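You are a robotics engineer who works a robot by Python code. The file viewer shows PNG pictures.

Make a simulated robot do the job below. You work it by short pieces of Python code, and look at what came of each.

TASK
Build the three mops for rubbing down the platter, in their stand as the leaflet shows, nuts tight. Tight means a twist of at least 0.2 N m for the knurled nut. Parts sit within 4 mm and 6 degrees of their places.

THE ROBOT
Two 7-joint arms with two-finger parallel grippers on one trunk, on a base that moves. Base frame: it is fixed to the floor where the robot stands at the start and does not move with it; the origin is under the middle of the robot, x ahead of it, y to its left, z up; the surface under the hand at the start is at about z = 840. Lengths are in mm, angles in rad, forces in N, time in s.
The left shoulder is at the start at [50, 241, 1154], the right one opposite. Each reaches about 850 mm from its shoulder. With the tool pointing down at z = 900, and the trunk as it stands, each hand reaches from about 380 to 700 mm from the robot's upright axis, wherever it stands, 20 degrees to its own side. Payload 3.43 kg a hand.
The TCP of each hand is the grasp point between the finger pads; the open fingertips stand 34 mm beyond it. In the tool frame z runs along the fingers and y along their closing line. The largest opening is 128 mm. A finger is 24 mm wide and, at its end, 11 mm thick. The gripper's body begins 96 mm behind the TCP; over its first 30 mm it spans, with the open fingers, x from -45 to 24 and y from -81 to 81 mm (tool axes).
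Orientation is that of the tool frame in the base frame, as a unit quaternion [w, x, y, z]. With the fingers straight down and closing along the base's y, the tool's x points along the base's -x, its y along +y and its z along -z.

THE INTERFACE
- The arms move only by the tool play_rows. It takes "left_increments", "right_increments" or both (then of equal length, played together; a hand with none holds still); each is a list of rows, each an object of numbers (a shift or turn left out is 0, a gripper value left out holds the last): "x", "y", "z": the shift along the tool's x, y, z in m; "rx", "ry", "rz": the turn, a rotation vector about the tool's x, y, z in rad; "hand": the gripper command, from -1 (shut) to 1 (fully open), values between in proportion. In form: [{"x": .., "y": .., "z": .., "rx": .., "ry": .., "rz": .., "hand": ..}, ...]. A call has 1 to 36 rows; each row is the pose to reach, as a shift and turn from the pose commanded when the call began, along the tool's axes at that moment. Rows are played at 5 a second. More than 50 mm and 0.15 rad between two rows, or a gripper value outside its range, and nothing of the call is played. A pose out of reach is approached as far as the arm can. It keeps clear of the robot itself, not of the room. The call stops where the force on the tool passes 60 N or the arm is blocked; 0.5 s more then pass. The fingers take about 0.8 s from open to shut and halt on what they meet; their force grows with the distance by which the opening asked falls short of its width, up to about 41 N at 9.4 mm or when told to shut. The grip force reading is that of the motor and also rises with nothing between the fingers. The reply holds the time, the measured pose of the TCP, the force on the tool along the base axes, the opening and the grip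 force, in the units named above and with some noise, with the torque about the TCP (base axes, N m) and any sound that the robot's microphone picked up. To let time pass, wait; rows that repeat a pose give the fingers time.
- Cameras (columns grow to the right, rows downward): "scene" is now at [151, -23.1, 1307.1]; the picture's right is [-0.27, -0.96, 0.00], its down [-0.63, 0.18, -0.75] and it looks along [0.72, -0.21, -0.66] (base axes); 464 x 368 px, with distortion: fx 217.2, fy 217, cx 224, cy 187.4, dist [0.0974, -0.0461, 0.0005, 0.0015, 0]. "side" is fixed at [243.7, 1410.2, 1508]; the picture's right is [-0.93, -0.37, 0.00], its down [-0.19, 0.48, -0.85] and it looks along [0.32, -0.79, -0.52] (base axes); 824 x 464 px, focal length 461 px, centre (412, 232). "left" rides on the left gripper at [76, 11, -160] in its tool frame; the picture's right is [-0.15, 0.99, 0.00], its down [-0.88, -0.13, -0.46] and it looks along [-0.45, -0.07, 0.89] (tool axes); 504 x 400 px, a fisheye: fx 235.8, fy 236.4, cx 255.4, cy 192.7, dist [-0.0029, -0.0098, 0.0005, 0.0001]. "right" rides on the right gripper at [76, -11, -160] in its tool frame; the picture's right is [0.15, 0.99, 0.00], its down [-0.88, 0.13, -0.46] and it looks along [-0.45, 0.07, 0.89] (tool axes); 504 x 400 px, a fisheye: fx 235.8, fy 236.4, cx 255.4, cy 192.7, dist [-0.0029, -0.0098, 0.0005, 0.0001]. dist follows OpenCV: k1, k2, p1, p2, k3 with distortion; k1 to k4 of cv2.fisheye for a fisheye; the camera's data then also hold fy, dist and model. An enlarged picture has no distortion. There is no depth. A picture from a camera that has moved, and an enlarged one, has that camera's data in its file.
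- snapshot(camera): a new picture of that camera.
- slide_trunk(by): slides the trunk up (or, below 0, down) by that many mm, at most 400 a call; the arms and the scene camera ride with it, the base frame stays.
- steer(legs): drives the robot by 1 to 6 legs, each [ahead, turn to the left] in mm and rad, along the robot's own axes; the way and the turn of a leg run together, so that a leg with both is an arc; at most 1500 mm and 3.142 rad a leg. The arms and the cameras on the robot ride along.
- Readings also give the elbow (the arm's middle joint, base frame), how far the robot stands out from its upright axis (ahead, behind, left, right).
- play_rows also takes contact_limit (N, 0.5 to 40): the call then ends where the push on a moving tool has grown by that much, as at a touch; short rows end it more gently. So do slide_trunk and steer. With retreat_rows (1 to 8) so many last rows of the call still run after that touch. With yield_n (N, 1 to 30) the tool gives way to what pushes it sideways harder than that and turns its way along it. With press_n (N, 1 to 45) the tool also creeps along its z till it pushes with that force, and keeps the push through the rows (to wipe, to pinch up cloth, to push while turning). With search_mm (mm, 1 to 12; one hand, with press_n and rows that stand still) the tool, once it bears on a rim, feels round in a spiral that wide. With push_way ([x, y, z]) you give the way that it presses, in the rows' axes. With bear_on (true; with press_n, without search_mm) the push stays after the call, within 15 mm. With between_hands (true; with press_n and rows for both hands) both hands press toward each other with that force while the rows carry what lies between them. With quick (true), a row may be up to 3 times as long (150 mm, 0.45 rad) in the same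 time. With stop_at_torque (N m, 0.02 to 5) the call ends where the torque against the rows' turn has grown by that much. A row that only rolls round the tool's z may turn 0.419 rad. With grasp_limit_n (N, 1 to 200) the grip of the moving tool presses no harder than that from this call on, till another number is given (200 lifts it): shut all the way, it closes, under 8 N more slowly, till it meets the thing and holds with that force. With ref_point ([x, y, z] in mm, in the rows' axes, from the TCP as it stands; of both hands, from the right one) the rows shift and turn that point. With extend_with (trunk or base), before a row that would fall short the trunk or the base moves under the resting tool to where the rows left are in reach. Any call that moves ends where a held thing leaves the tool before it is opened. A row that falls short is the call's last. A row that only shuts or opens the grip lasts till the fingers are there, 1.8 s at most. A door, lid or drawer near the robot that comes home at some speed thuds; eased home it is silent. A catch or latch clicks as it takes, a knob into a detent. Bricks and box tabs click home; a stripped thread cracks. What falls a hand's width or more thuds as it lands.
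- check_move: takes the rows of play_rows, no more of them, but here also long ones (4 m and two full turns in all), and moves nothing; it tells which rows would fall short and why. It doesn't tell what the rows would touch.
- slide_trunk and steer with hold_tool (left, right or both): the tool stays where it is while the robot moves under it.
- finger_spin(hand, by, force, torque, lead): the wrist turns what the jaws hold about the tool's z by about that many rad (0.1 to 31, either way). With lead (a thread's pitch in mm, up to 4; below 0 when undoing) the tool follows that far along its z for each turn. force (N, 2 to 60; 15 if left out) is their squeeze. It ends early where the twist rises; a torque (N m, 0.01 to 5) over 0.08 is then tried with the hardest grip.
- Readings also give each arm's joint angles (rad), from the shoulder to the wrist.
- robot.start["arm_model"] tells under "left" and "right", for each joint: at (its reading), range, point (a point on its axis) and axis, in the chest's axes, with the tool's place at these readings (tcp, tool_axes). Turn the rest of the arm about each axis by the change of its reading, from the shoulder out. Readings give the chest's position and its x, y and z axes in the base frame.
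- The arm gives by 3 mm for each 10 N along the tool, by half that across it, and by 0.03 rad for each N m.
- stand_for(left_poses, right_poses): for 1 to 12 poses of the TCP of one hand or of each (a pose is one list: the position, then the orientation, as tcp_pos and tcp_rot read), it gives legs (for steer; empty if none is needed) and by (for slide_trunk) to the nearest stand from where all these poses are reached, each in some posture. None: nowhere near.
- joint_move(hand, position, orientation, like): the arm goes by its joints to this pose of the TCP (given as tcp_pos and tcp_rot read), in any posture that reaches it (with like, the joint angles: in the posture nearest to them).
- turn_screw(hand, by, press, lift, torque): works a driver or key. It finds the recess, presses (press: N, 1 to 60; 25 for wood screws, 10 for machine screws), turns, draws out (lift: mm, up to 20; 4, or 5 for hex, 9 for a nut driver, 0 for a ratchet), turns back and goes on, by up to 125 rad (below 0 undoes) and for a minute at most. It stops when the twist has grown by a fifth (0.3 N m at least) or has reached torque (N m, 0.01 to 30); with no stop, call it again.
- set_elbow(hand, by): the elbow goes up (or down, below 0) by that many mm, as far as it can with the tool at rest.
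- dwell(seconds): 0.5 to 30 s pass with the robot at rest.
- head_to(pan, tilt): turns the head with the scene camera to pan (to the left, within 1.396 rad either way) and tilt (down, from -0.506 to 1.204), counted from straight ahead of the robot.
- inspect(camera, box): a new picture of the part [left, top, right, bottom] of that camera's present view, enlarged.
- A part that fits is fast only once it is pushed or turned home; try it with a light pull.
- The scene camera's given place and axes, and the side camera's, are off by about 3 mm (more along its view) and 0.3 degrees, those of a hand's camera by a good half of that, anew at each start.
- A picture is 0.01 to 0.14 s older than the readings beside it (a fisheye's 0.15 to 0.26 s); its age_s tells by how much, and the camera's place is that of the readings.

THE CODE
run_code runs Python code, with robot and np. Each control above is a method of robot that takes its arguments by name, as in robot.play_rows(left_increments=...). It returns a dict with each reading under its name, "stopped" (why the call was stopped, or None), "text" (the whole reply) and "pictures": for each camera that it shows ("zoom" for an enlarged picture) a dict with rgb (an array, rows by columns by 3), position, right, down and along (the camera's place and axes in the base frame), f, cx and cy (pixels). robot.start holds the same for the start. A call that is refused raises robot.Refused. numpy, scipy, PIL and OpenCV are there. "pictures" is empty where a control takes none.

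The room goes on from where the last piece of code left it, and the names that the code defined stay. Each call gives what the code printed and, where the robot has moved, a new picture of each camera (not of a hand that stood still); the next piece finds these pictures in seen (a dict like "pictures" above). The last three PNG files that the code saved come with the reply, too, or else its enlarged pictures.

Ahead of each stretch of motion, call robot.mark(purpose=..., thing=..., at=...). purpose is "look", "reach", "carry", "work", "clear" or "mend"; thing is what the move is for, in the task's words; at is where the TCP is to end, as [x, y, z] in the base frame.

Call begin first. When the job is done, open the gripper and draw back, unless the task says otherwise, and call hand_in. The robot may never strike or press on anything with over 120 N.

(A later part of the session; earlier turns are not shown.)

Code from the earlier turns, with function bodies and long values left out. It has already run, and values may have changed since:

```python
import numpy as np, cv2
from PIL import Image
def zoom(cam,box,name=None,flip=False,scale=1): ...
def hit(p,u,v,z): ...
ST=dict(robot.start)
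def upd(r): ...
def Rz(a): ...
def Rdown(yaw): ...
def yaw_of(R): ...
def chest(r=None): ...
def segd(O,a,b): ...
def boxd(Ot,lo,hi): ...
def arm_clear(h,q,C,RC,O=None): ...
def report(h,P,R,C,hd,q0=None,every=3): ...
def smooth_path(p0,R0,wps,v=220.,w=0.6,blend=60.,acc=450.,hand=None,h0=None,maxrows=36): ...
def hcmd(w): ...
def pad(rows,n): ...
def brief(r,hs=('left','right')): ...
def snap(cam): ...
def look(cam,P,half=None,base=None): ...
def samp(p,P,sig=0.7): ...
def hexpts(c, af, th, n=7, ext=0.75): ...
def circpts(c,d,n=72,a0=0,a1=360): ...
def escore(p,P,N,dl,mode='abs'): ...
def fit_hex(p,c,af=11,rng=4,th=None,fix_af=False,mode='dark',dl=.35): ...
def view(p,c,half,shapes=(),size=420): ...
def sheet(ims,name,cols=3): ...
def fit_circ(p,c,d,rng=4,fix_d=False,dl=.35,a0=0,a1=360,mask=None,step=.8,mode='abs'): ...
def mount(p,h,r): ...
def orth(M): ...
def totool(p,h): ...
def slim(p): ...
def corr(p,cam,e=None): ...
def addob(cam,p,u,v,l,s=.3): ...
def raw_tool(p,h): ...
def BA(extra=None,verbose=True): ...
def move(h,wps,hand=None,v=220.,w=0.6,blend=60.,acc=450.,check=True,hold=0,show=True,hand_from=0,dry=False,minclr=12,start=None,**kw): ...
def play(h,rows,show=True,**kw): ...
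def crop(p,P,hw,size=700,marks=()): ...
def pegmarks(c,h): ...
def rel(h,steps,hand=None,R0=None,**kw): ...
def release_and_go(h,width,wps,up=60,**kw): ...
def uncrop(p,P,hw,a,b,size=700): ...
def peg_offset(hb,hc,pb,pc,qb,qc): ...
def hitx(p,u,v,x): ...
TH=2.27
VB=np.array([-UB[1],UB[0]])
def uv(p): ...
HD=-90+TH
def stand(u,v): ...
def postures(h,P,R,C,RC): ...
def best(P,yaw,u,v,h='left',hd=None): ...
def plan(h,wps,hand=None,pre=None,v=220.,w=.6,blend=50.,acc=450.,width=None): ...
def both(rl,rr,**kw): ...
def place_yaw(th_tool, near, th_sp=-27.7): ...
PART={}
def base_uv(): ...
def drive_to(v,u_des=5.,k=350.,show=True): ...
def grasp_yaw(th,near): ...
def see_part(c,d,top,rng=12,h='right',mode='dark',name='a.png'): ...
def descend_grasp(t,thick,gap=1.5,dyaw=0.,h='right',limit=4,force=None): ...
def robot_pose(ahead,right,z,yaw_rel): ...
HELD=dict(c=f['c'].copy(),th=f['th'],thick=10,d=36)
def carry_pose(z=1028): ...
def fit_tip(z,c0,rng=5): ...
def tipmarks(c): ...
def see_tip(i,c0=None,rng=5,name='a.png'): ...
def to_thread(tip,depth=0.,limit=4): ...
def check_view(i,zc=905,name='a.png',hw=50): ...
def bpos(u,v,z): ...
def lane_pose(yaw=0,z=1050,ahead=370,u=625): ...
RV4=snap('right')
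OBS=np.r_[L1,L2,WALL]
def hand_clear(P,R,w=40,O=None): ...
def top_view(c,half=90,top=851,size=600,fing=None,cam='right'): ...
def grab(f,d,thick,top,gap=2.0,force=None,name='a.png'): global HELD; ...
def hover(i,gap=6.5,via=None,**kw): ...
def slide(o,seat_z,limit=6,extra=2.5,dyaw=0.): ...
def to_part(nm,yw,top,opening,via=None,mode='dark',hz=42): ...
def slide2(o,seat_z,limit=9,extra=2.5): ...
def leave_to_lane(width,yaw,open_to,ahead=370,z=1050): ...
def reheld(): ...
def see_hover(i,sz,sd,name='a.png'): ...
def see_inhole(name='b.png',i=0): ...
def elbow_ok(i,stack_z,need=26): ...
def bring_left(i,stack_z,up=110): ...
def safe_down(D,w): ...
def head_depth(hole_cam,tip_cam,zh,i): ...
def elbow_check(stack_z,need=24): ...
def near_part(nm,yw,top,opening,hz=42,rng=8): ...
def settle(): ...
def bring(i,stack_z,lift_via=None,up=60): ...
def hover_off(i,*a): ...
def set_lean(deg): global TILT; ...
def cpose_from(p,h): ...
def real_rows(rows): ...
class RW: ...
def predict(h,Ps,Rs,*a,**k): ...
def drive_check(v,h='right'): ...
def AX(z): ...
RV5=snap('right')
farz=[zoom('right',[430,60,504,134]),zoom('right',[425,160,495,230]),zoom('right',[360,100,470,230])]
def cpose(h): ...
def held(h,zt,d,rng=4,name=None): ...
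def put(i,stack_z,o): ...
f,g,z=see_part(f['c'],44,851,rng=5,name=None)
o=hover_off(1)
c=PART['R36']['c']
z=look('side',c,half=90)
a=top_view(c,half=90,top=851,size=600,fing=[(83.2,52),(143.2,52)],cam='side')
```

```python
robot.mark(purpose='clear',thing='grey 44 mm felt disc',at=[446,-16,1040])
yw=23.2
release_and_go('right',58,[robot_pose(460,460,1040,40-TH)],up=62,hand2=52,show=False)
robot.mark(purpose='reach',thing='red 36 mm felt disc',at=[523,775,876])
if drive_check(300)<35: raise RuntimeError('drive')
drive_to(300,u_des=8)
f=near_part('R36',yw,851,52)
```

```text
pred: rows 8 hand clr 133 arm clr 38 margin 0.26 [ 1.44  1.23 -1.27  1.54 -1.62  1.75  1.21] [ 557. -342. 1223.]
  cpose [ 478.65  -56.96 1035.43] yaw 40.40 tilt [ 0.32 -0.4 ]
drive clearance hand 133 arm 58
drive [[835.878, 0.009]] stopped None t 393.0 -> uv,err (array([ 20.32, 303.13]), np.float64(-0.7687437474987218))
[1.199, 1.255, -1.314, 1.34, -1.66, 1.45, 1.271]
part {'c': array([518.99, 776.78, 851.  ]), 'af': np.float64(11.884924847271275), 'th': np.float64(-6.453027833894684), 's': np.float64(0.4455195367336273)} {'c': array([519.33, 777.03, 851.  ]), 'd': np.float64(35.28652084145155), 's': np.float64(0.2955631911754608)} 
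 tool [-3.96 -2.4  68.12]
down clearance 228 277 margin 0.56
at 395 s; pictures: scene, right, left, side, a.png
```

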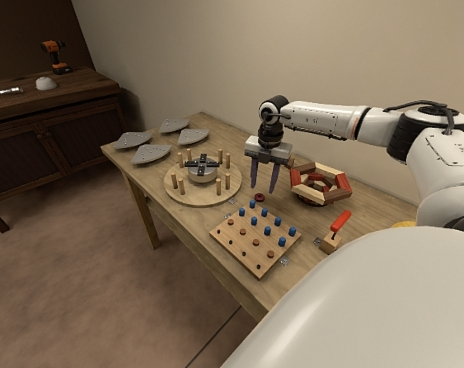

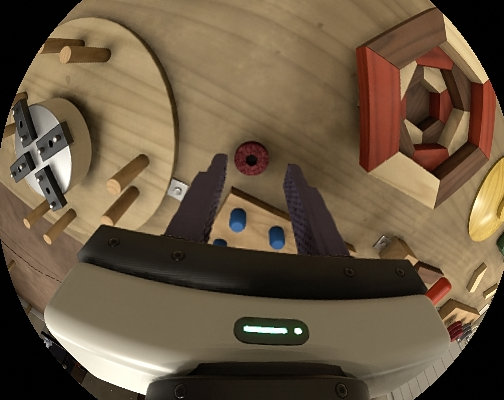

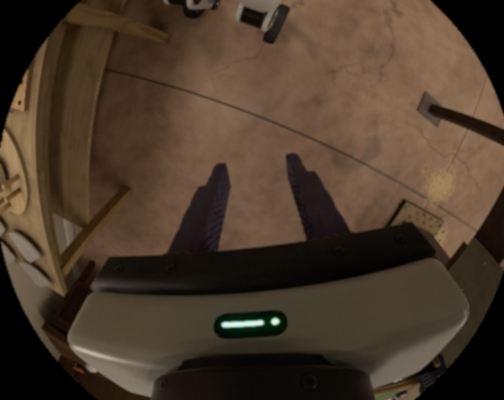

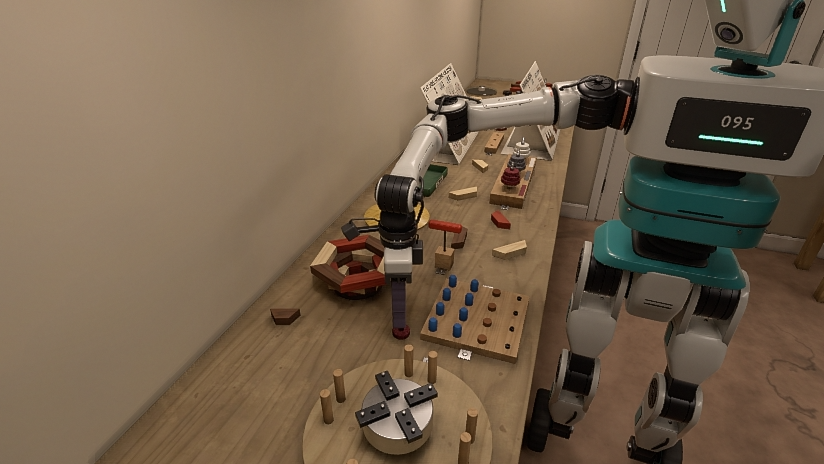

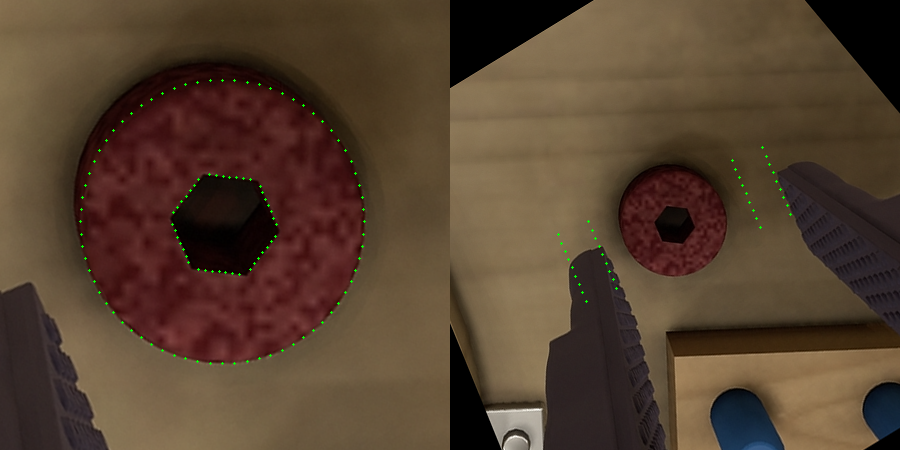

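```python
settle()
f,g,z=see_part(f['c'],36,851,rng=5,name=None)
grab(f,36,12,851,gap=3,name='b.png');print(HELD)
robot.mark(purpose='carry',thing='red 36 mm felt disc onto the COARSE spindle',at=[442,99,970])
bring_left(0,933.5)
elbow_check(933.5);settle()
o=hover_off(0);print(o)
```

```text
part {'c': array([518.7, 775.7, 851. ]), 'af': np.float64(11.985744277776615), 'th': np.float64(-6.6846640555549754), 's': np.float64(0.4365626871585846)} {'c': array([519.04, 775.97, 851.  ]), 'd': np.float64(35.554143085223245), 's': np.float64(0.2754990756511688)} 
 tool [-4.45 -1.53 68.3 ]
shift [-3.55 -3.42] 43.79527519393177
t 398.7 stopped: None
  right [519.  776.1 876.7] yaw 23.1 z-axis [ 0.02 -0.11] w 34.7 gf 24.2 F [-0.8, 0.5, -0.3] T [-0.02, 0.01, -0.01] 
     q [1.122, 1.213, -1.337, 1.295, -1.669, 1.351, 1.269] elb [530.1, 483.1, 1179.5]
  base [10.0, 302.9, 1.596] chest [8.3, 303.7, 1232.7] out [528.0, 280.0, 574.0, 614.0]
  TEXT: ["right joints allow a turn about the tool's z of: [1.745, -4.189]"]
  cpose [518.76 777.31 875.62]
held [-1.53  1.72 24.62] af 12.00 th 29.0 s 0.34 d 35.5
{'c': array([-1.53,  1.72, 24.62]), 'th': np.float64(29.02174883589602), 'thick': 12, 'd': 36, 'af': np.float64(12.001539727112162)}
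drive clearance hand 282 arm 66
drive [[-711.898, 0.003]] stopped None t 405.1 -> uv,err (array([  17.32, -408.81]), np.float64(0.2001410855658423))
clearance ahead 56
[ 439.1    99.92 1006.87] [1.388, 1.112, -1.276, 1.477, -1.667, 1.695, 0.888] 34.7
held moved [0.05 0.01] th 28.4 s 0.30
tip score 0.10 n 27
gap 7.9 {'rim': array([0.96, 1.66]), 'tip': array([-0.84, -0.74])}
[  0.96   1.66 -83.89]
at 407 s; pictures: scene, right, left, side, b.png, c.png
```

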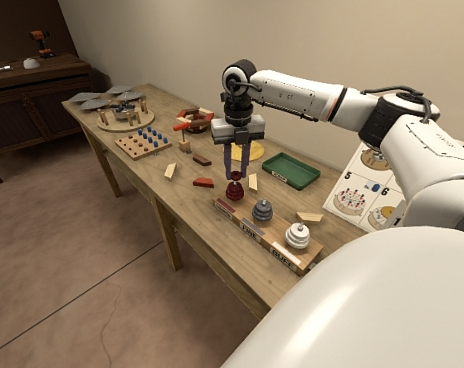

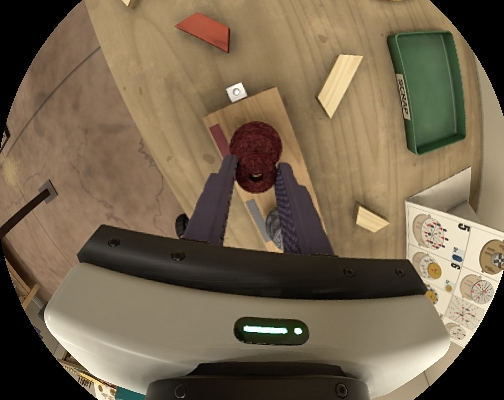

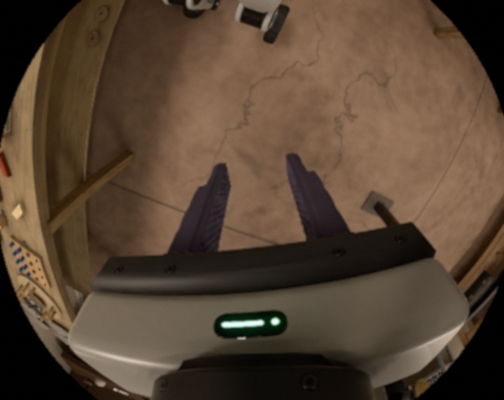

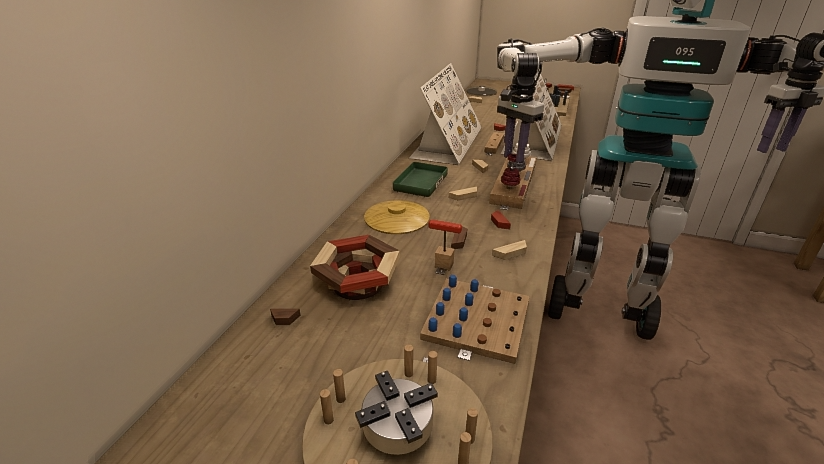

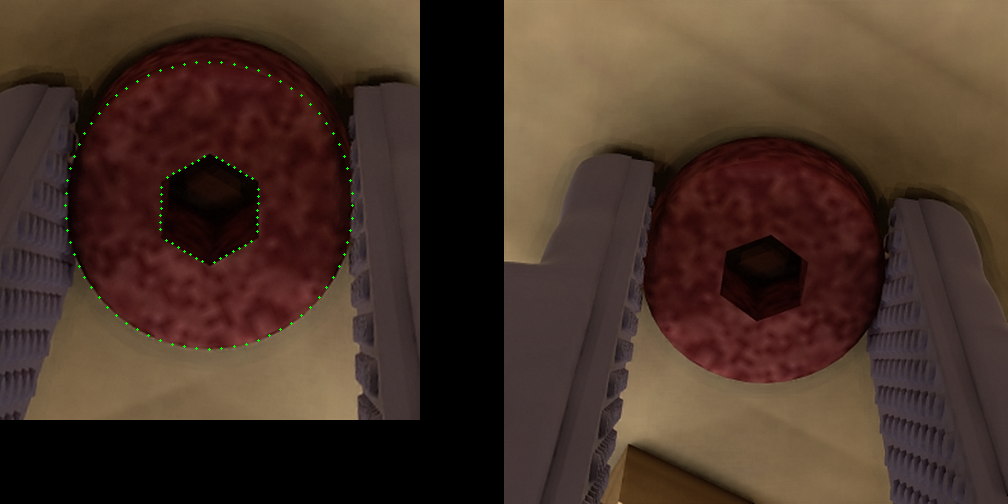

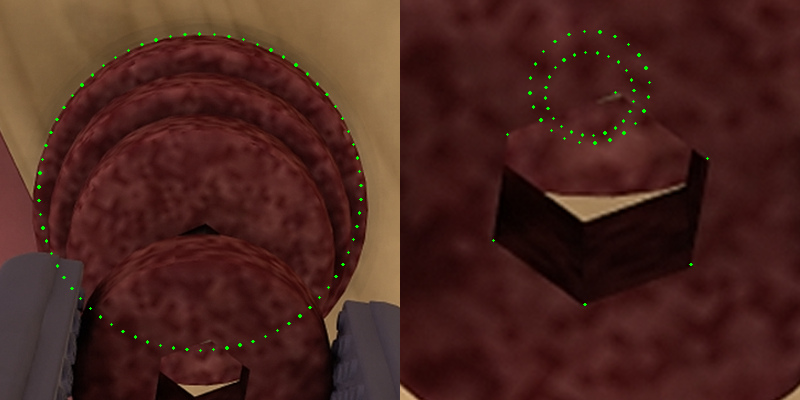

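```python
r=put(0,933.5,o)
```

```text
clr 54 stopped True F [0.6, -0.3, 1.0] above seat by 11.1 chest z 1230.6
held moved [-0.06  0.09] th 28.5 s 0.42
in hole: offset [-0.74 -0.9   5.9 ] tool [-1.13 -0.22 -5.9 ] s 0.98
['the right tool went since the first touch: [0.7, -0.4, -8.0]'] stopped in row 2 (right hand): it sank and bears again, or is held from two sides; the commanded pose is now the measured one t 412.9 above 2.6
at 413 s; pictures: scene, right, side, a.png
```

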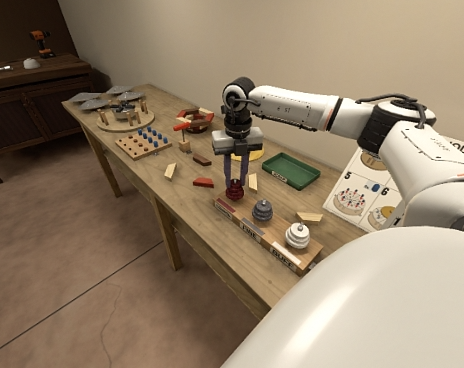

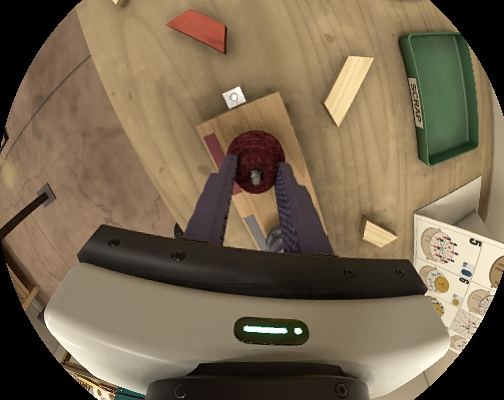

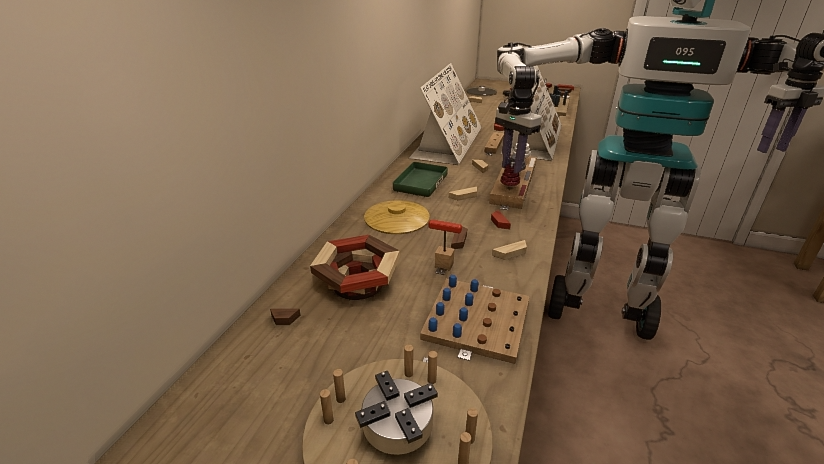

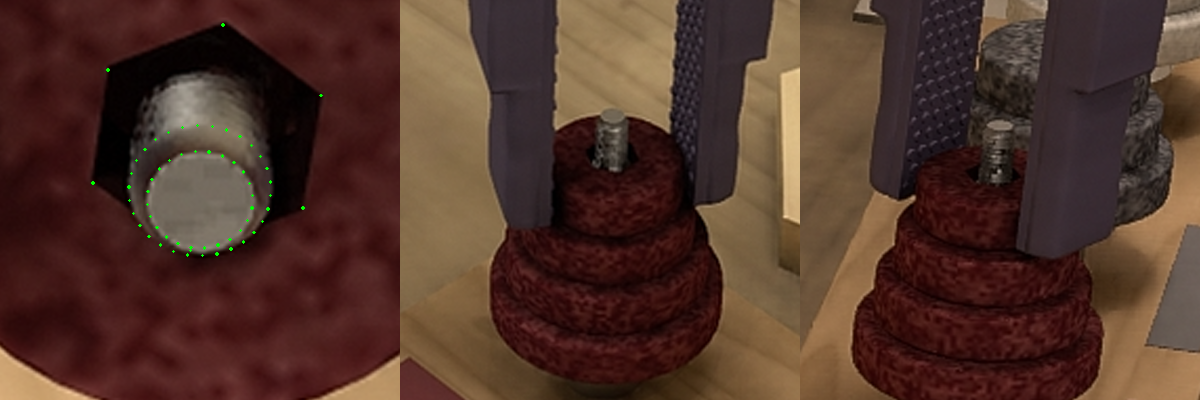

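```python
for nm in ['RV4','RV5','farz']:
    v=globals()[nm];print(nm,type(v), (list(v.keys()) if isinstance(v,dict) else len(v)))
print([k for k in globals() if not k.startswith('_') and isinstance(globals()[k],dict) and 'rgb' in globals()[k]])
def gp(v): return v if 'rgb' in v else v['right']
ims=[]
for nm in ['RV4','RV5','farz']:
    v=globals()[nm]
    if isinstance(v,dict):
        p=gp(v);print(nm,p['position'],p['along'],p['rgb'].shape);ims.append(Image.fromarray(p['rgb']))
sheet(ims,'a.png')
print(OBS.shape)
```

```text
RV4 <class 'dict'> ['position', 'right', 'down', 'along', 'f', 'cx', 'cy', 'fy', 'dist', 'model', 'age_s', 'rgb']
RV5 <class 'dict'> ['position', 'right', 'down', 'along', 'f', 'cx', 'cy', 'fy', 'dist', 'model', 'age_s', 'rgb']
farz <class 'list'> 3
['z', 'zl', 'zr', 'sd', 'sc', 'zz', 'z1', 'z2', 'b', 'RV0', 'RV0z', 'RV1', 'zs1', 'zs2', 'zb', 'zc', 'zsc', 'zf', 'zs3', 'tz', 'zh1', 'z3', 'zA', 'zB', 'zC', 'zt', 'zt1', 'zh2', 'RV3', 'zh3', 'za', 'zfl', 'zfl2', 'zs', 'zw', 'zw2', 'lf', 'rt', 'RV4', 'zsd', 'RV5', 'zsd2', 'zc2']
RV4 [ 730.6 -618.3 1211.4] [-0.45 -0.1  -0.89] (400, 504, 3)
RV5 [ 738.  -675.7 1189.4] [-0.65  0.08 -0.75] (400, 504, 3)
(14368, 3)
at 413 s; pictures: a.png
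```

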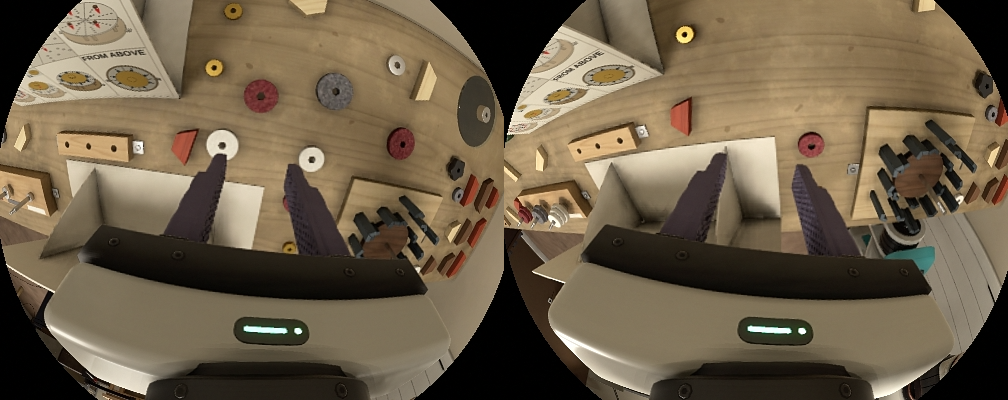

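```python
ims=[]
for p in [RV4,RV5]+list(farz):
    print(p['position'],p['along'],p['rgb'].shape,p['f'])
    ims.append(view(p,[520,-1130,851],220,[circpts(PART['G36']['c'],36)[0],circpts(np.array([395,-1130,851.]),36)[0]],520))
sheet(ims,'a.png')
sheet([Image.fromarray(p['rgb']) for p in farz],'b.png')
```

```text
[ 730.6 -618.3 1211.4] [-0.45 -0.1  -0.89] (400, 504, 3) 235.8
[ 738.  -675.7 1189.4] [-0.65  0.08 -0.75] (400, 504, 3) 235.8
[ 738.  -675.7 1189.4] [-0.65  0.08 -0.75] (504, 504, 3) 275.9
[ 738.  -675.7 1189.4] [-0.65  0.08 -0.75] (504, 504, 3) 619.4
[ 738.  -675.7 1189.4] [-0.65  0.08 -0.75] (504, 504, 3) 523.5
at 413 s; pictures: a.png, b.png
```

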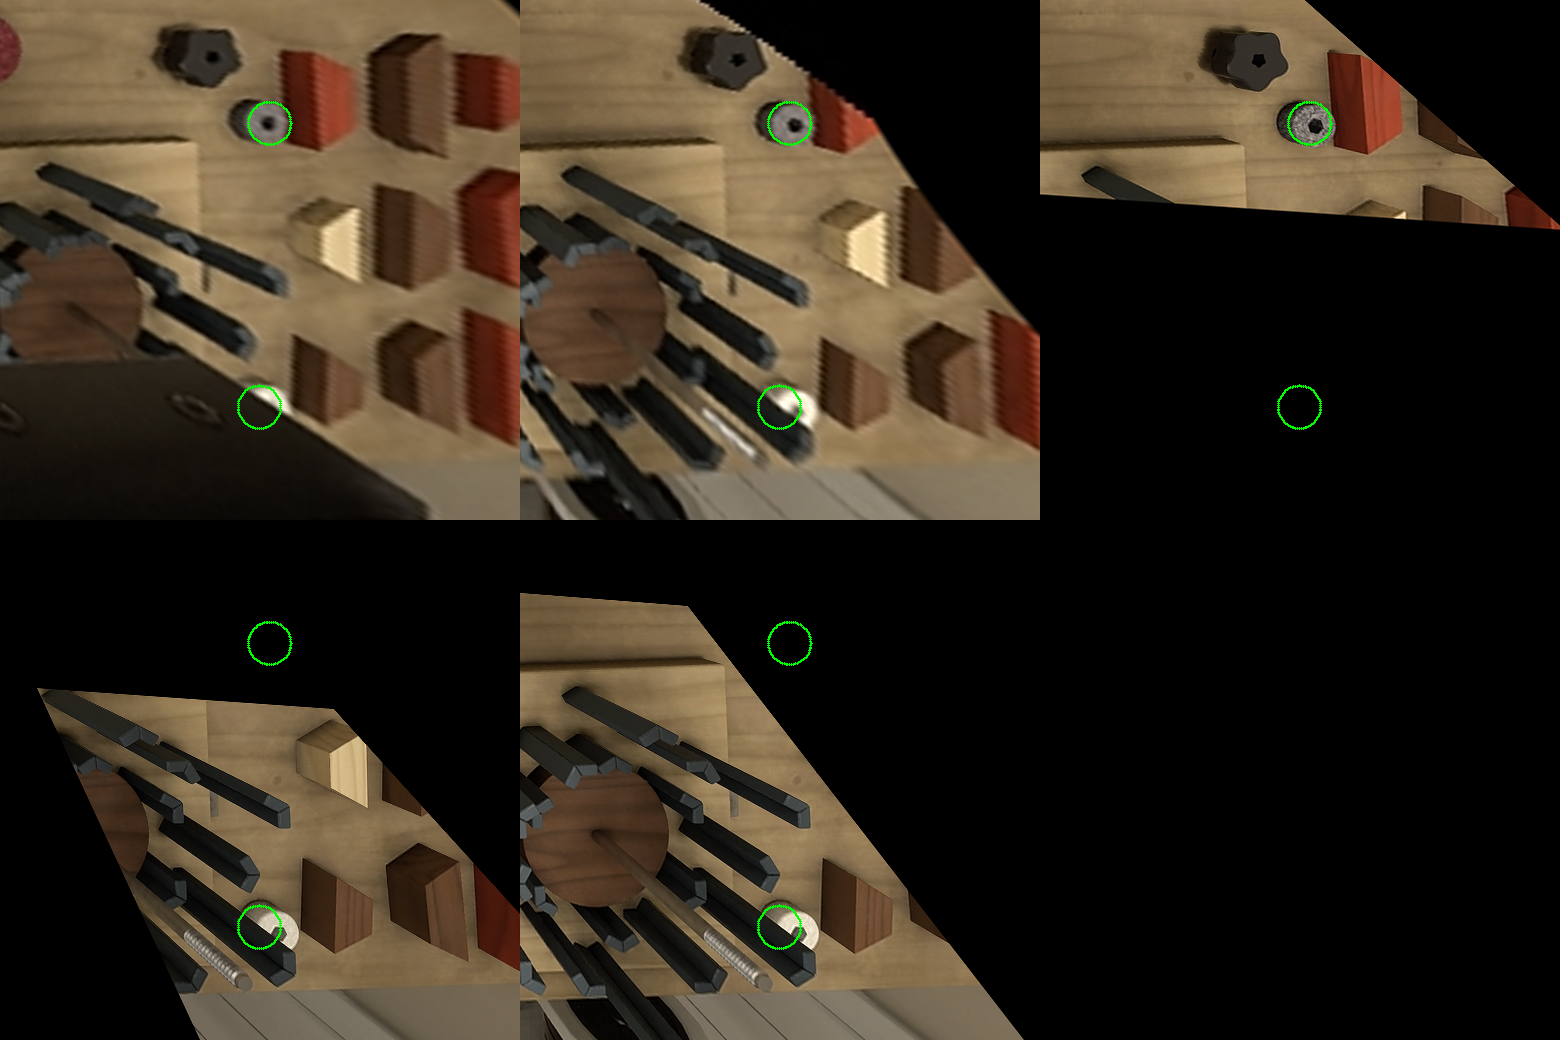

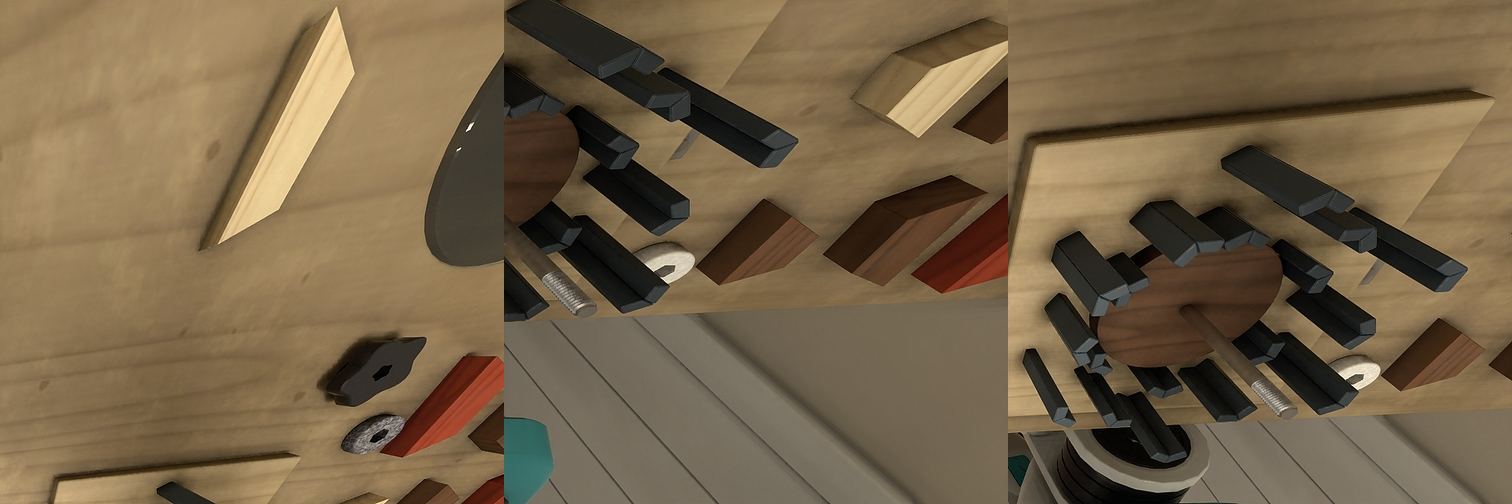

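```python
print(HD,VB)
for v in(-1000,-1090):
    best([634,-1141,876],90,5,v,h='right',hd=92.27)
```

```text
-87.73 [-0.04  1.  ]
   [634, -1141, 876] stand 5 -1000 hand 214
        [-0.81  1.83 -1.8   1.76 -1.66 -1.03  0.11] m 0.34 clr 198 [ 586. -887. 1265.]
        [-0.46  1.86 -2.04  1.76 -1.76 -0.93  0.13] m 0.52 clr 220 [ 584. -903. 1289.]
        [-0.12  1.94 -2.25  1.76 -1.89 -0.8   0.17] m 0.31 clr 224 [ 578. -929. 1317.]
        [ 0.17  2.05 -2.38  1.76 -2.11 -0.64  0.28] m 0.18 clr 224 [ 566. -965. 1346.]
        [ 0.38  2.17 -2.43  1.76 -2.4  -0.51  0.47] m 0.14 clr 224 [  550. -1004.  1366.]
        [ 0.53  2.27 -2.43  1.76 -2.72 -0.44  0.71] m 0.14 clr 224 [  534. -1037.  1376.]
        [ 0.67  2.38 -2.4   1.76 -0.06  0.41 -2.05] m 0.16 clr 224 [  512. -1077.  1379.]
        [ 0.77  2.46 -2.38  1.76 -0.39  0.43 -1.78] m 0.10 clr 224 [  496. -1104.  1376.]
   [634, -1141, 876] stand 5 -1090 hand 214
        [ 0.52  2.34 -2.13  1.93 -0.3   0.31 -1.62] m 0.22 clr 224 [  525. -1130.  1392.]
        [ 0.63  2.39 -2.14  1.93 -0.63  0.35 -1.34] m 0.17 clr 208 [  516. -1156.  1388.]
        [ 0.78  2.47 -2.14  1.93 -0.95  0.45 -1.09] m 0.10 clr 174 [  501. -1191.  1377.]
at 413 s; pictures: none, as the robot has not moved
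```

```python
OBS0=OBS.copy()
jig=[bpos(u,v,z) for u in np.arange(345,575,15) for v in np.arange(-1085,-860,15) for z in(935,)]+[bpos(u,v,z) for u in(430,445,460) for v in(-975,-990,-1005) for z in(950,975,1000)]
JIG=np.array(jig)
def arc_T(L,th,s,C,RC):
    hd=np.arctan2(RC[1,0],RC[0,0]);a=th*s;l=L*s
    d=np.array([l*np.sinc(a/np.pi),l*(a/2)*np.sinc(a/2/np.pi)**2,0])
    Rb=Rz(np.degrees(hd));Ra=Rz(np.degrees(a))
    return C+Rb@d,Ra@RC,Ra
def arc_check(legs,P=None,R=None,q=None,w=None,verbose=True,h='right'):
    C,RC=chest()
    if P is None: P,R=cpose(h);q=np.array(ST[h+'_joint angles'])
    w=(ST[h+'_gripper_width'] if w is None else w)+10;o=[];O=np.r_[OBS0,JIG]
    for L,th in legs:
        for s in np.linspace(0,1,20):
            C2,RC2,Ra=arc_T(L,th,s,C,RC);P2=C2+Ra@(P-C);R2=Ra@R
            o.append((hand_clear(P2,R2,w,O),arm_clear(h,q,C2,RC2,O)[0],*uv(P2)))
        C,RC,P,R=C2,RC2,P2,R2
    o=np.array(o)
    if verbose: print('arc: hand clr %.0f at'%o[:,0].min(),o[o[:,0].argmin(),2:].round(),'arm clr %.0f'%o[:,1].min(),'end base',uv(C).round(),'hd %.1f'%np.degrees(np.arctan2(RC[1,0],RC[0,0])),'hand',uv(P).round(),'yaw %.0f'%yaw_of(R))
    return o[:,:2].min(),C,RC,P,R
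# floor things
sd=snap('side');print('table leg',hit(sd,806,268,0),'wall foot',hit(sd,700,243,0),hit(sd,780,255,0))
lf=snap('left');Image.fromarray(np.r_[lf['rgb']]).save('b.png');zoom('side',[560,120,824,300],'a.png')
P0,R0=cpose('right')
for (ah,rt,zz,yr) in[(370,590,1060,80),(370,570,1060,80),(350,590,1060,90)]:
  lp=robot_pose(ah,rt,zz,yr)
  Ps,Rs,_=smooth_path(P0,R0,[(P0+[0,0,55],R0),lp],220,.6,[18,50],450)
  hc,ac,mg,q=predict('right',Ps,Rs,52)
  for legs in([[-680,-.6]],[[-120,0],[-560,-.6]],[[-700,-.7]]):
    m,C,RC,P,R=arc_check(legs,*lp,q,52)
    G=np.array([634,-1141,876.]);Ps,Rs,_=smooth_path(P,R,[(G+[0,0,120],Rdown(90)),(G,Rdown(90))],220,.6,40,450)
    predict('right',Ps,Rs,52,q0=q,C=C,RC=RC)
```

```text
table leg [-1011.35 -1334.51     0.  ] wall foot [ -496.23 -1403.15     0.  ] [ -910.43 -1431.66     0.  ]
pred: rows 9 hand clr 130 arm clr 56 margin 0.23 [ 1.42  1.54 -1.21  1.48 -1.59  1.78  0.11] [ 580. -308. 1234.]
arc: hand clr 45 at [  537. -1025.] arm clr 69 end base [ -179. -1051.] hd 58.1 hand [  517. -1077.] yaw 48
pred: rows 12 hand clr 214 arm clr 81 margin 0.23 [ 1.11  1.47 -1.49  1.01 -1.4   1.23 -1.05] [  378. -1265.  1210.]
arc: hand clr 66 at [ 651. -502.] arm clr 69 end base [ -144. -1058.] hd 58.1 hand [  552. -1084.] yaw 48
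pred: rows 12 hand clr 214 arm clr 54 margin 0.23 [ 1.15  1.57 -1.56  1.24 -1.43  1.18 -0.91] [  402. -1297.  1223.]
arc: hand clr 39 at [  524. -1041.] arm clr 36 end base [ -216. -1056.] hd 52.4 hand [  474. -1151.] yaw 42
pred: rows 13 hand clr 211 arm clr 37 margin 0.23 [ 1.16  1.09 -1.28  0.52 -1.6   1.37 -1.25] [  349. -1215.  1172.]
pred: rows 9 hand clr 145 arm clr 56 margin 0.23 [ 1.42  1.55 -1.21  1.55 -1.58  1.78  0.18] [ 580. -310. 1234.]
arc: hand clr 33 at [  520. -1014.] arm clr 69 end base [ -179. -1051.] hd 58.1 hand [  500. -1066.] yaw 48
pred: rows 12 hand clr 214 arm clr 78 margin 0.23 [ 1.11  1.47 -1.49  1.01 -1.4   1.23 -1.05] [  378. -1265.  1210.]
arc: hand clr 57 at [  552. -1026.] arm clr 69 end base [ -144. -1058.] hd 58.1 hand [  535. -1072.] yaw 48
pred: rows 12 hand clr 214 arm clr 54 margin 0.23 [ 1.15  1.57 -1.56  1.24 -1.43  1.18 -0.91] [  402. -1297.  1223.]
arc: hand clr 27 at [  508. -1030.] arm clr 34 end base [ -216. -1056.] hd 52.4 hand [  458. -1138.] yaw 42
pred: rows 13 hand clr 214 arm clr 35 margin 0.23 [ 1.16  1.09 -1.28  0.52 -1.6   1.37 -1.25] [  349. -1215.  1172.]
pred: rows 9 hand clr 121 arm clr 56 margin 0.24 [ 1.41  1.61 -1.21  1.55 -1.57  1.77 -0.06] [ 582. -328. 1237.]
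arc: hand clr 42 at [  526. -1042.] arm clr 71 end base [ -179. -1051.] hd 58.1 hand [  506. -1093.] yaw 58
pred: rows 10 hand clr 214 arm clr 70 margin 0.25 [ 1.11  1.47 -1.49  1.01 -1.4   1.23 -1.05] [  378. -1265.  1210.]
arc: hand clr 67 at [ 625. -276.] arm clr 64 end base [ -144. -1058.] hd 58.1 hand [  541. -1100.] yaw 58
pred: rows 10 hand clr 214 arm clr 53 margin 0.25 [ 1.15  1.57 -1.56  1.24 -1.43  1.18 -0.91] [  402. -1297.  1223.]
arc: hand clr 40 at [  512. -1058.] arm clr 19 end base [ -216. -1056.] hd 52.4 hand [  461. -1166.] yaw 52
pred: rows 11 hand clr 204 arm clr 21 margin 0.24 [ 1.16  1.09 -1.27  0.52 -1.6   1.37 -1.25] [  349. -1215.  1172.]
at 413 s; pictures: b.png, a.png
```

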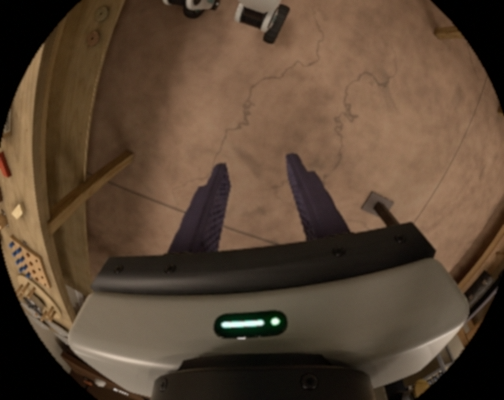

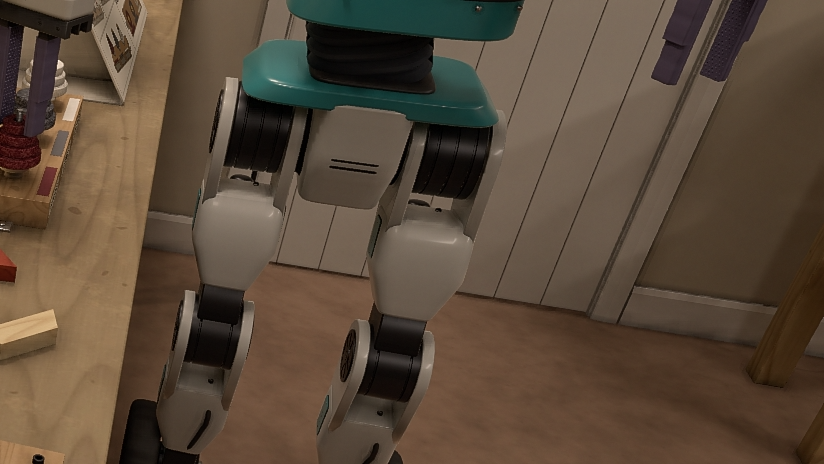

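```python
z=zoom('side',[560,120,824,300])
for px in[(150,250),(300,268),(470,295),(590,315),(620,324),(750,345),(770,383)]: print(px,uv(hit(z,*px,0)).round())
for (ah,rt,zz,yr) in[(350,590,1060,90),(330,600,1060,90)]:
  lp=robot_pose(ah,rt,zz,yr)
  Ps,Rs,_=smooth_path(P0,R0,[(P0+[0,0,55],R0),lp],220,.6,[18,50],450)
  hc,ac,mg,q=predict('right',Ps,Rs,52)
  for legs in([[-600,-.6]],[[-600,-.7]],[[-570,-.7]],[[-620,-.55]]):
    m,C,RC,P,R=arc_check(legs,*lp,q,52)
    G=np.array([634,-1141,876.]);Ps,Rs,_=smooth_path(P,R,[(G+[0,0,120],Rdown(90)),(G,Rdown(90))],220,.6,40,450)
    predict('right',Ps,Rs,52,q0=q,C=C,RC=RC)
```

```text
(150, 250) [  252. -1432.]
(300, 268) [ -108. -1464.]
(470, 295) [ -490. -1464.]
(590, 315) [ -742. -1460.]
(620, 324) [ -799. -1439.]
(750, 345) [-1054. -1438.]
(770, 383) [-1046. -1281.]
pred: rows 9 hand clr 121 arm clr 56 margin 0.24 [ 1.41  1.61 -1.21  1.55 -1.57  1.77 -0.06] [ 582. -328. 1237.]
arc: hand clr 37 at [  529. -1018.] arm clr 71 end base [-156. -976.] hd 58.1 hand [  529. -1018.] yaw 58
pred: rows 10 hand clr 214 arm clr 113 margin 0.25 [ 1.2   1.65 -1.69  1.11 -1.31  1.15 -1.15] [  374. -1236.  1231.]
arc: hand clr 30 at [  517. -1024.] arm clr 71 end base [-183. -964.] hd 52.4 hand [  494. -1074.] yaw 52
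pred: rows 11 hand clr 214 arm clr 111 margin 0.24 [ 1.09  1.4  -1.44  0.84 -1.39  1.26 -1.25] [  355. -1212.  1200.]
arc: hand clr 31 at [  504. -1046.] arm clr 71 end base [-173. -936.] hd 52.4 hand [  504. -1046.] yaw 52
pred: rows 11 hand clr 214 arm clr 134 margin 0.24 [ 1.1   1.47 -1.52  0.88 -1.33  1.23 -1.29] [  356. -1201.  1209.]
arc: hand clr 44 at [  538. -1008.] arm clr 71 end base [ -148. -1001.] hd 61.0 hand [  538. -1008.] yaw 61
pred: rows 10 hand clr 214 arm clr 95 margin 0.25 [ 1.24  1.72 -1.74  1.21 -1.33  1.13 -1.08] [  384. -1253.  1236.]
pred: rows 10 hand clr 105 arm clr 56 margin 0.25 [ 1.4   1.67 -1.22  1.57 -1.55  1.76 -0.1 ] [ 582. -347. 1240.]
arc: hand clr 41 at [  526. -1040.] arm clr 74 end base [-156. -976.] hd 58.1 hand [  526. -1040.] yaw 58
pred: rows 10 hand clr 214 arm clr 111 margin 0.26 [ 1.2   1.65 -1.69  1.11 -1.31  1.15 -1.15] [  374. -1236.  1230.]
arc: hand clr 35 at [  513. -1046.] arm clr 74 end base [-183. -964.] hd 52.4 hand [  489. -1096.] yaw 52
pred: rows 11 hand clr 214 arm clr 97 margin 0.26 [ 1.09  1.4  -1.44  0.84 -1.39  1.26 -1.25] [  355. -1212.  1200.]
arc: hand clr 33 at [  522. -1020.] arm clr 74 end base [-173. -936.] hd 52.4 hand [  499. -1068.] yaw 52
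pred: rows 11 hand clr 214 arm clr 124 margin 0.26 [ 1.1   1.47 -1.52  0.88 -1.33  1.23 -1.29] [  356. -1201.  1209.]
arc: hand clr 44 at [  537. -1031.] arm clr 74 end base [ -148. -1001.] hd 61.0 hand [  537. -1031.] yaw 61
pred: rows 10 hand clr 214 arm clr 95 margin 0.26 [ 1.25  1.72 -1.75  1.21 -1.33  1.13 -1.08] [  384. -1253.  1236.]
at 413 s; pictures: 1089_zoom.png
```

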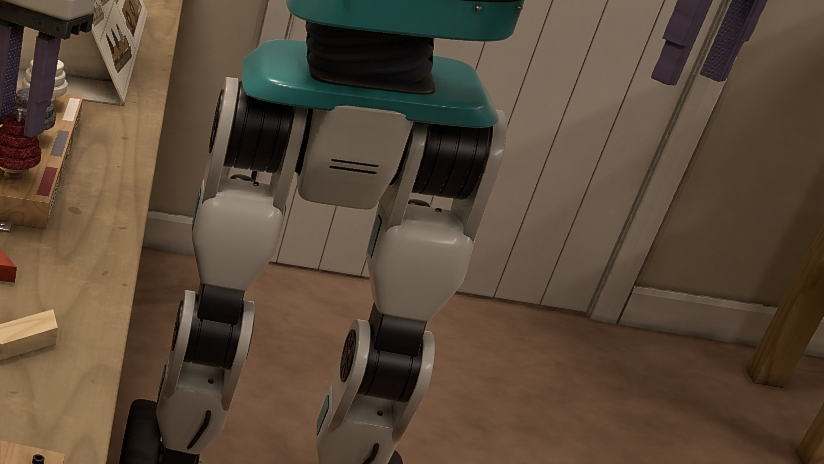

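```python
robot.mark(purpose='clear',thing='red 36 mm felt disc',at=[442,99,1030])
release_and_go('right',50,[robot_pose(340,600,1068,90)],up=55,hand2=50,show=False)
robot.mark(purpose='reach',thing='grey 36 mm felt disc',at=[634,-1141,876])
legs=[[-620,-.55]]
m,*_=arc_check(legs)
if m<40: raise RuntimeError('arc clearance')
r=upd(robot.steer(legs=legs));print(r['stopped'],base_uv(),cpose('right')[0],r['right_joint angles'],r['right_elbow'])
c=PART['G36']['c']
sheet([top_view(c,half=100,size=600,fing=[(90,50)])],'a.png')
zG=look('right',[394,-1140,851],half=110);sheet([view(zG,[394,-1140,851],110,[],600),Image.fromarray(zG['rgb'])],'b.png')
```

```text
pred: rows 9 hand clr 114 arm clr 56 margin 0.21 [ 1.42  1.63 -1.2   1.53 -1.57  1.79 -0.1 ] [ 582. -335. 1238.]
  cpose [ 618.17  -44.9  1069.53] yaw 92.49 tilt [-0.15 -0.2 ]
arc: hand clr 53 at [  542. -1022.] arm clr 73 end base [ -147. -1000.] hd 61.0 hand [  542. -1022.] yaw 61
None (array([ -153.38, -1003.71]), np.float64(-32.41713985753668)) [  574.82 -1016.08  1068.13] [1.384, 1.635, -1.164, 1.534, -1.569, 1.794, -0.101] [387.4, -1241.9, 1239.8]
at 419 s; pictures: scene, right, left, side, a.png, b.png
```

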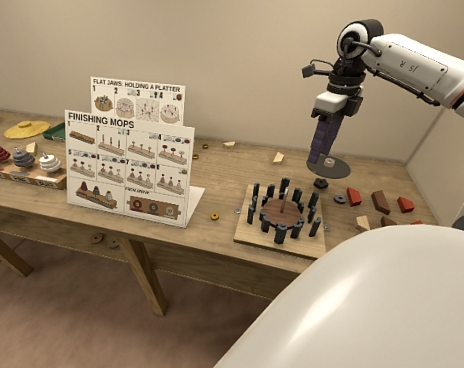

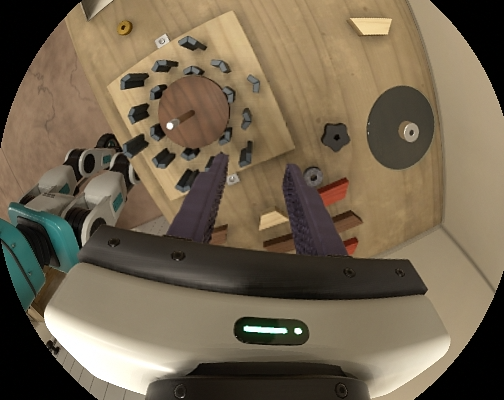

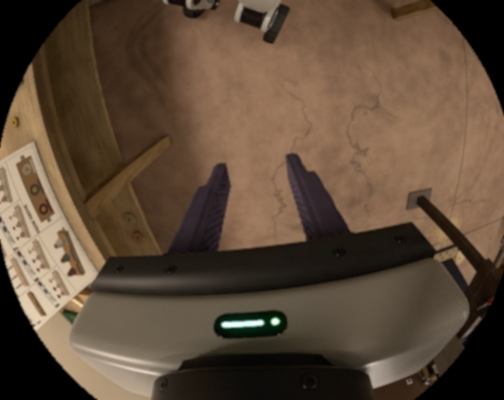

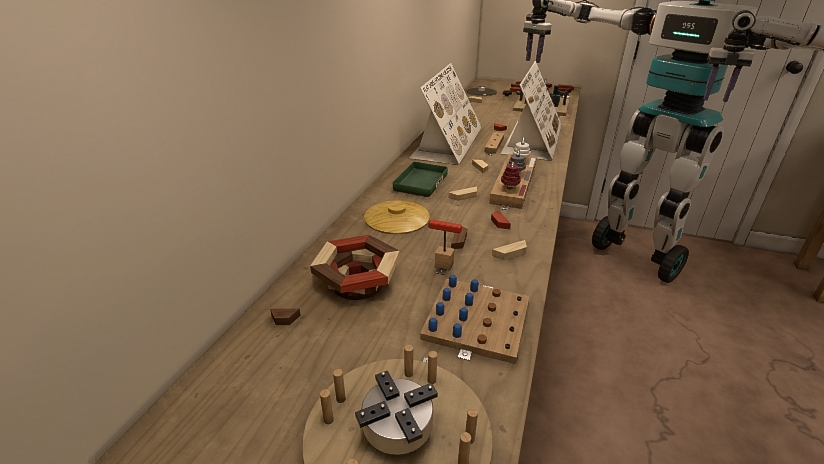

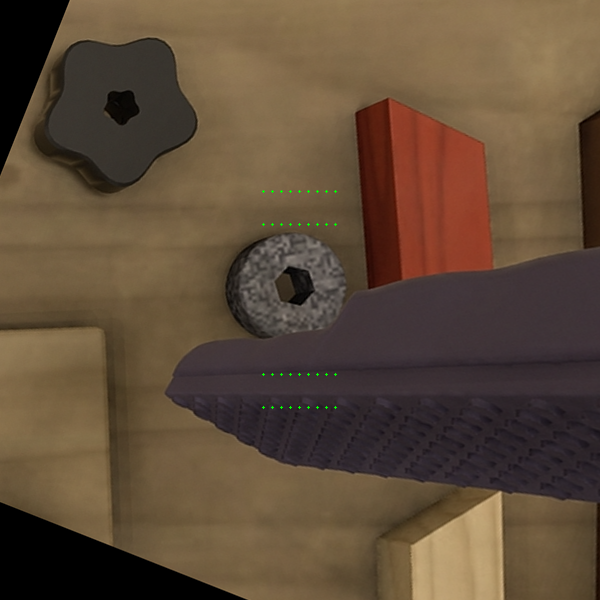

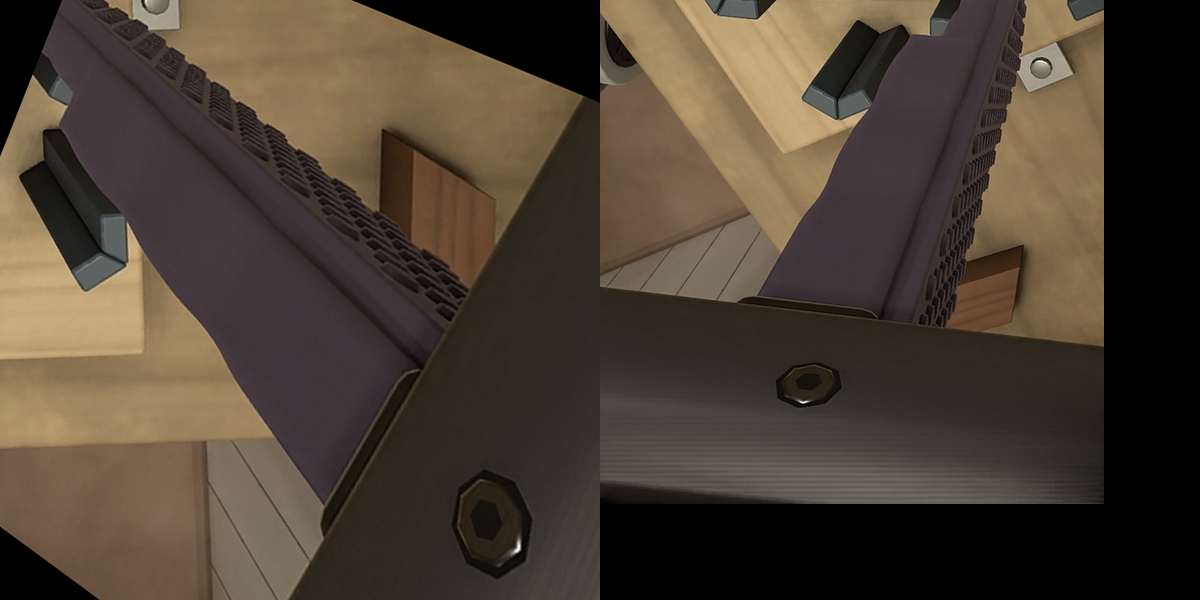

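```python
RV6=snap('right');SC6=snap('scene')
zn1=look('right',PART['n1']['c'],half=90);zrod=look('right',[480,-975,930],half=110)
PART['G36']['c']=np.array([640,-1136,851.])
f=near_part('G36',88,851,50)
zW=look('right',[394,-1140,851],half=110);RV7=snap('right');sheet([view(zW,[394,-1140,851],110,[],600),Image.fromarray(zW['rgb'])],'b.png')
```

```text
[1.154, 1.71, -1.504, 1.199, -1.386, 1.267, -1.028]
part {'c': array([  640.16, -1138.53,   851.  ]), 'af': np.float64(12.097628480533093), 'th': np.float64(-13.273425168370437), 's': np.float64(0.6524386405944824)} {'c': array([  640.06, -1137.98,   851.  ]), 'd': np.float64(35.48298551064748), 's': np.float64(0.34925326704978943)} 
 tool [-0.49  2.24 69.16]
down clearance 209 109 margin 0.74
at 422 s; pictures: scene, right, side, a.png, b.png
```

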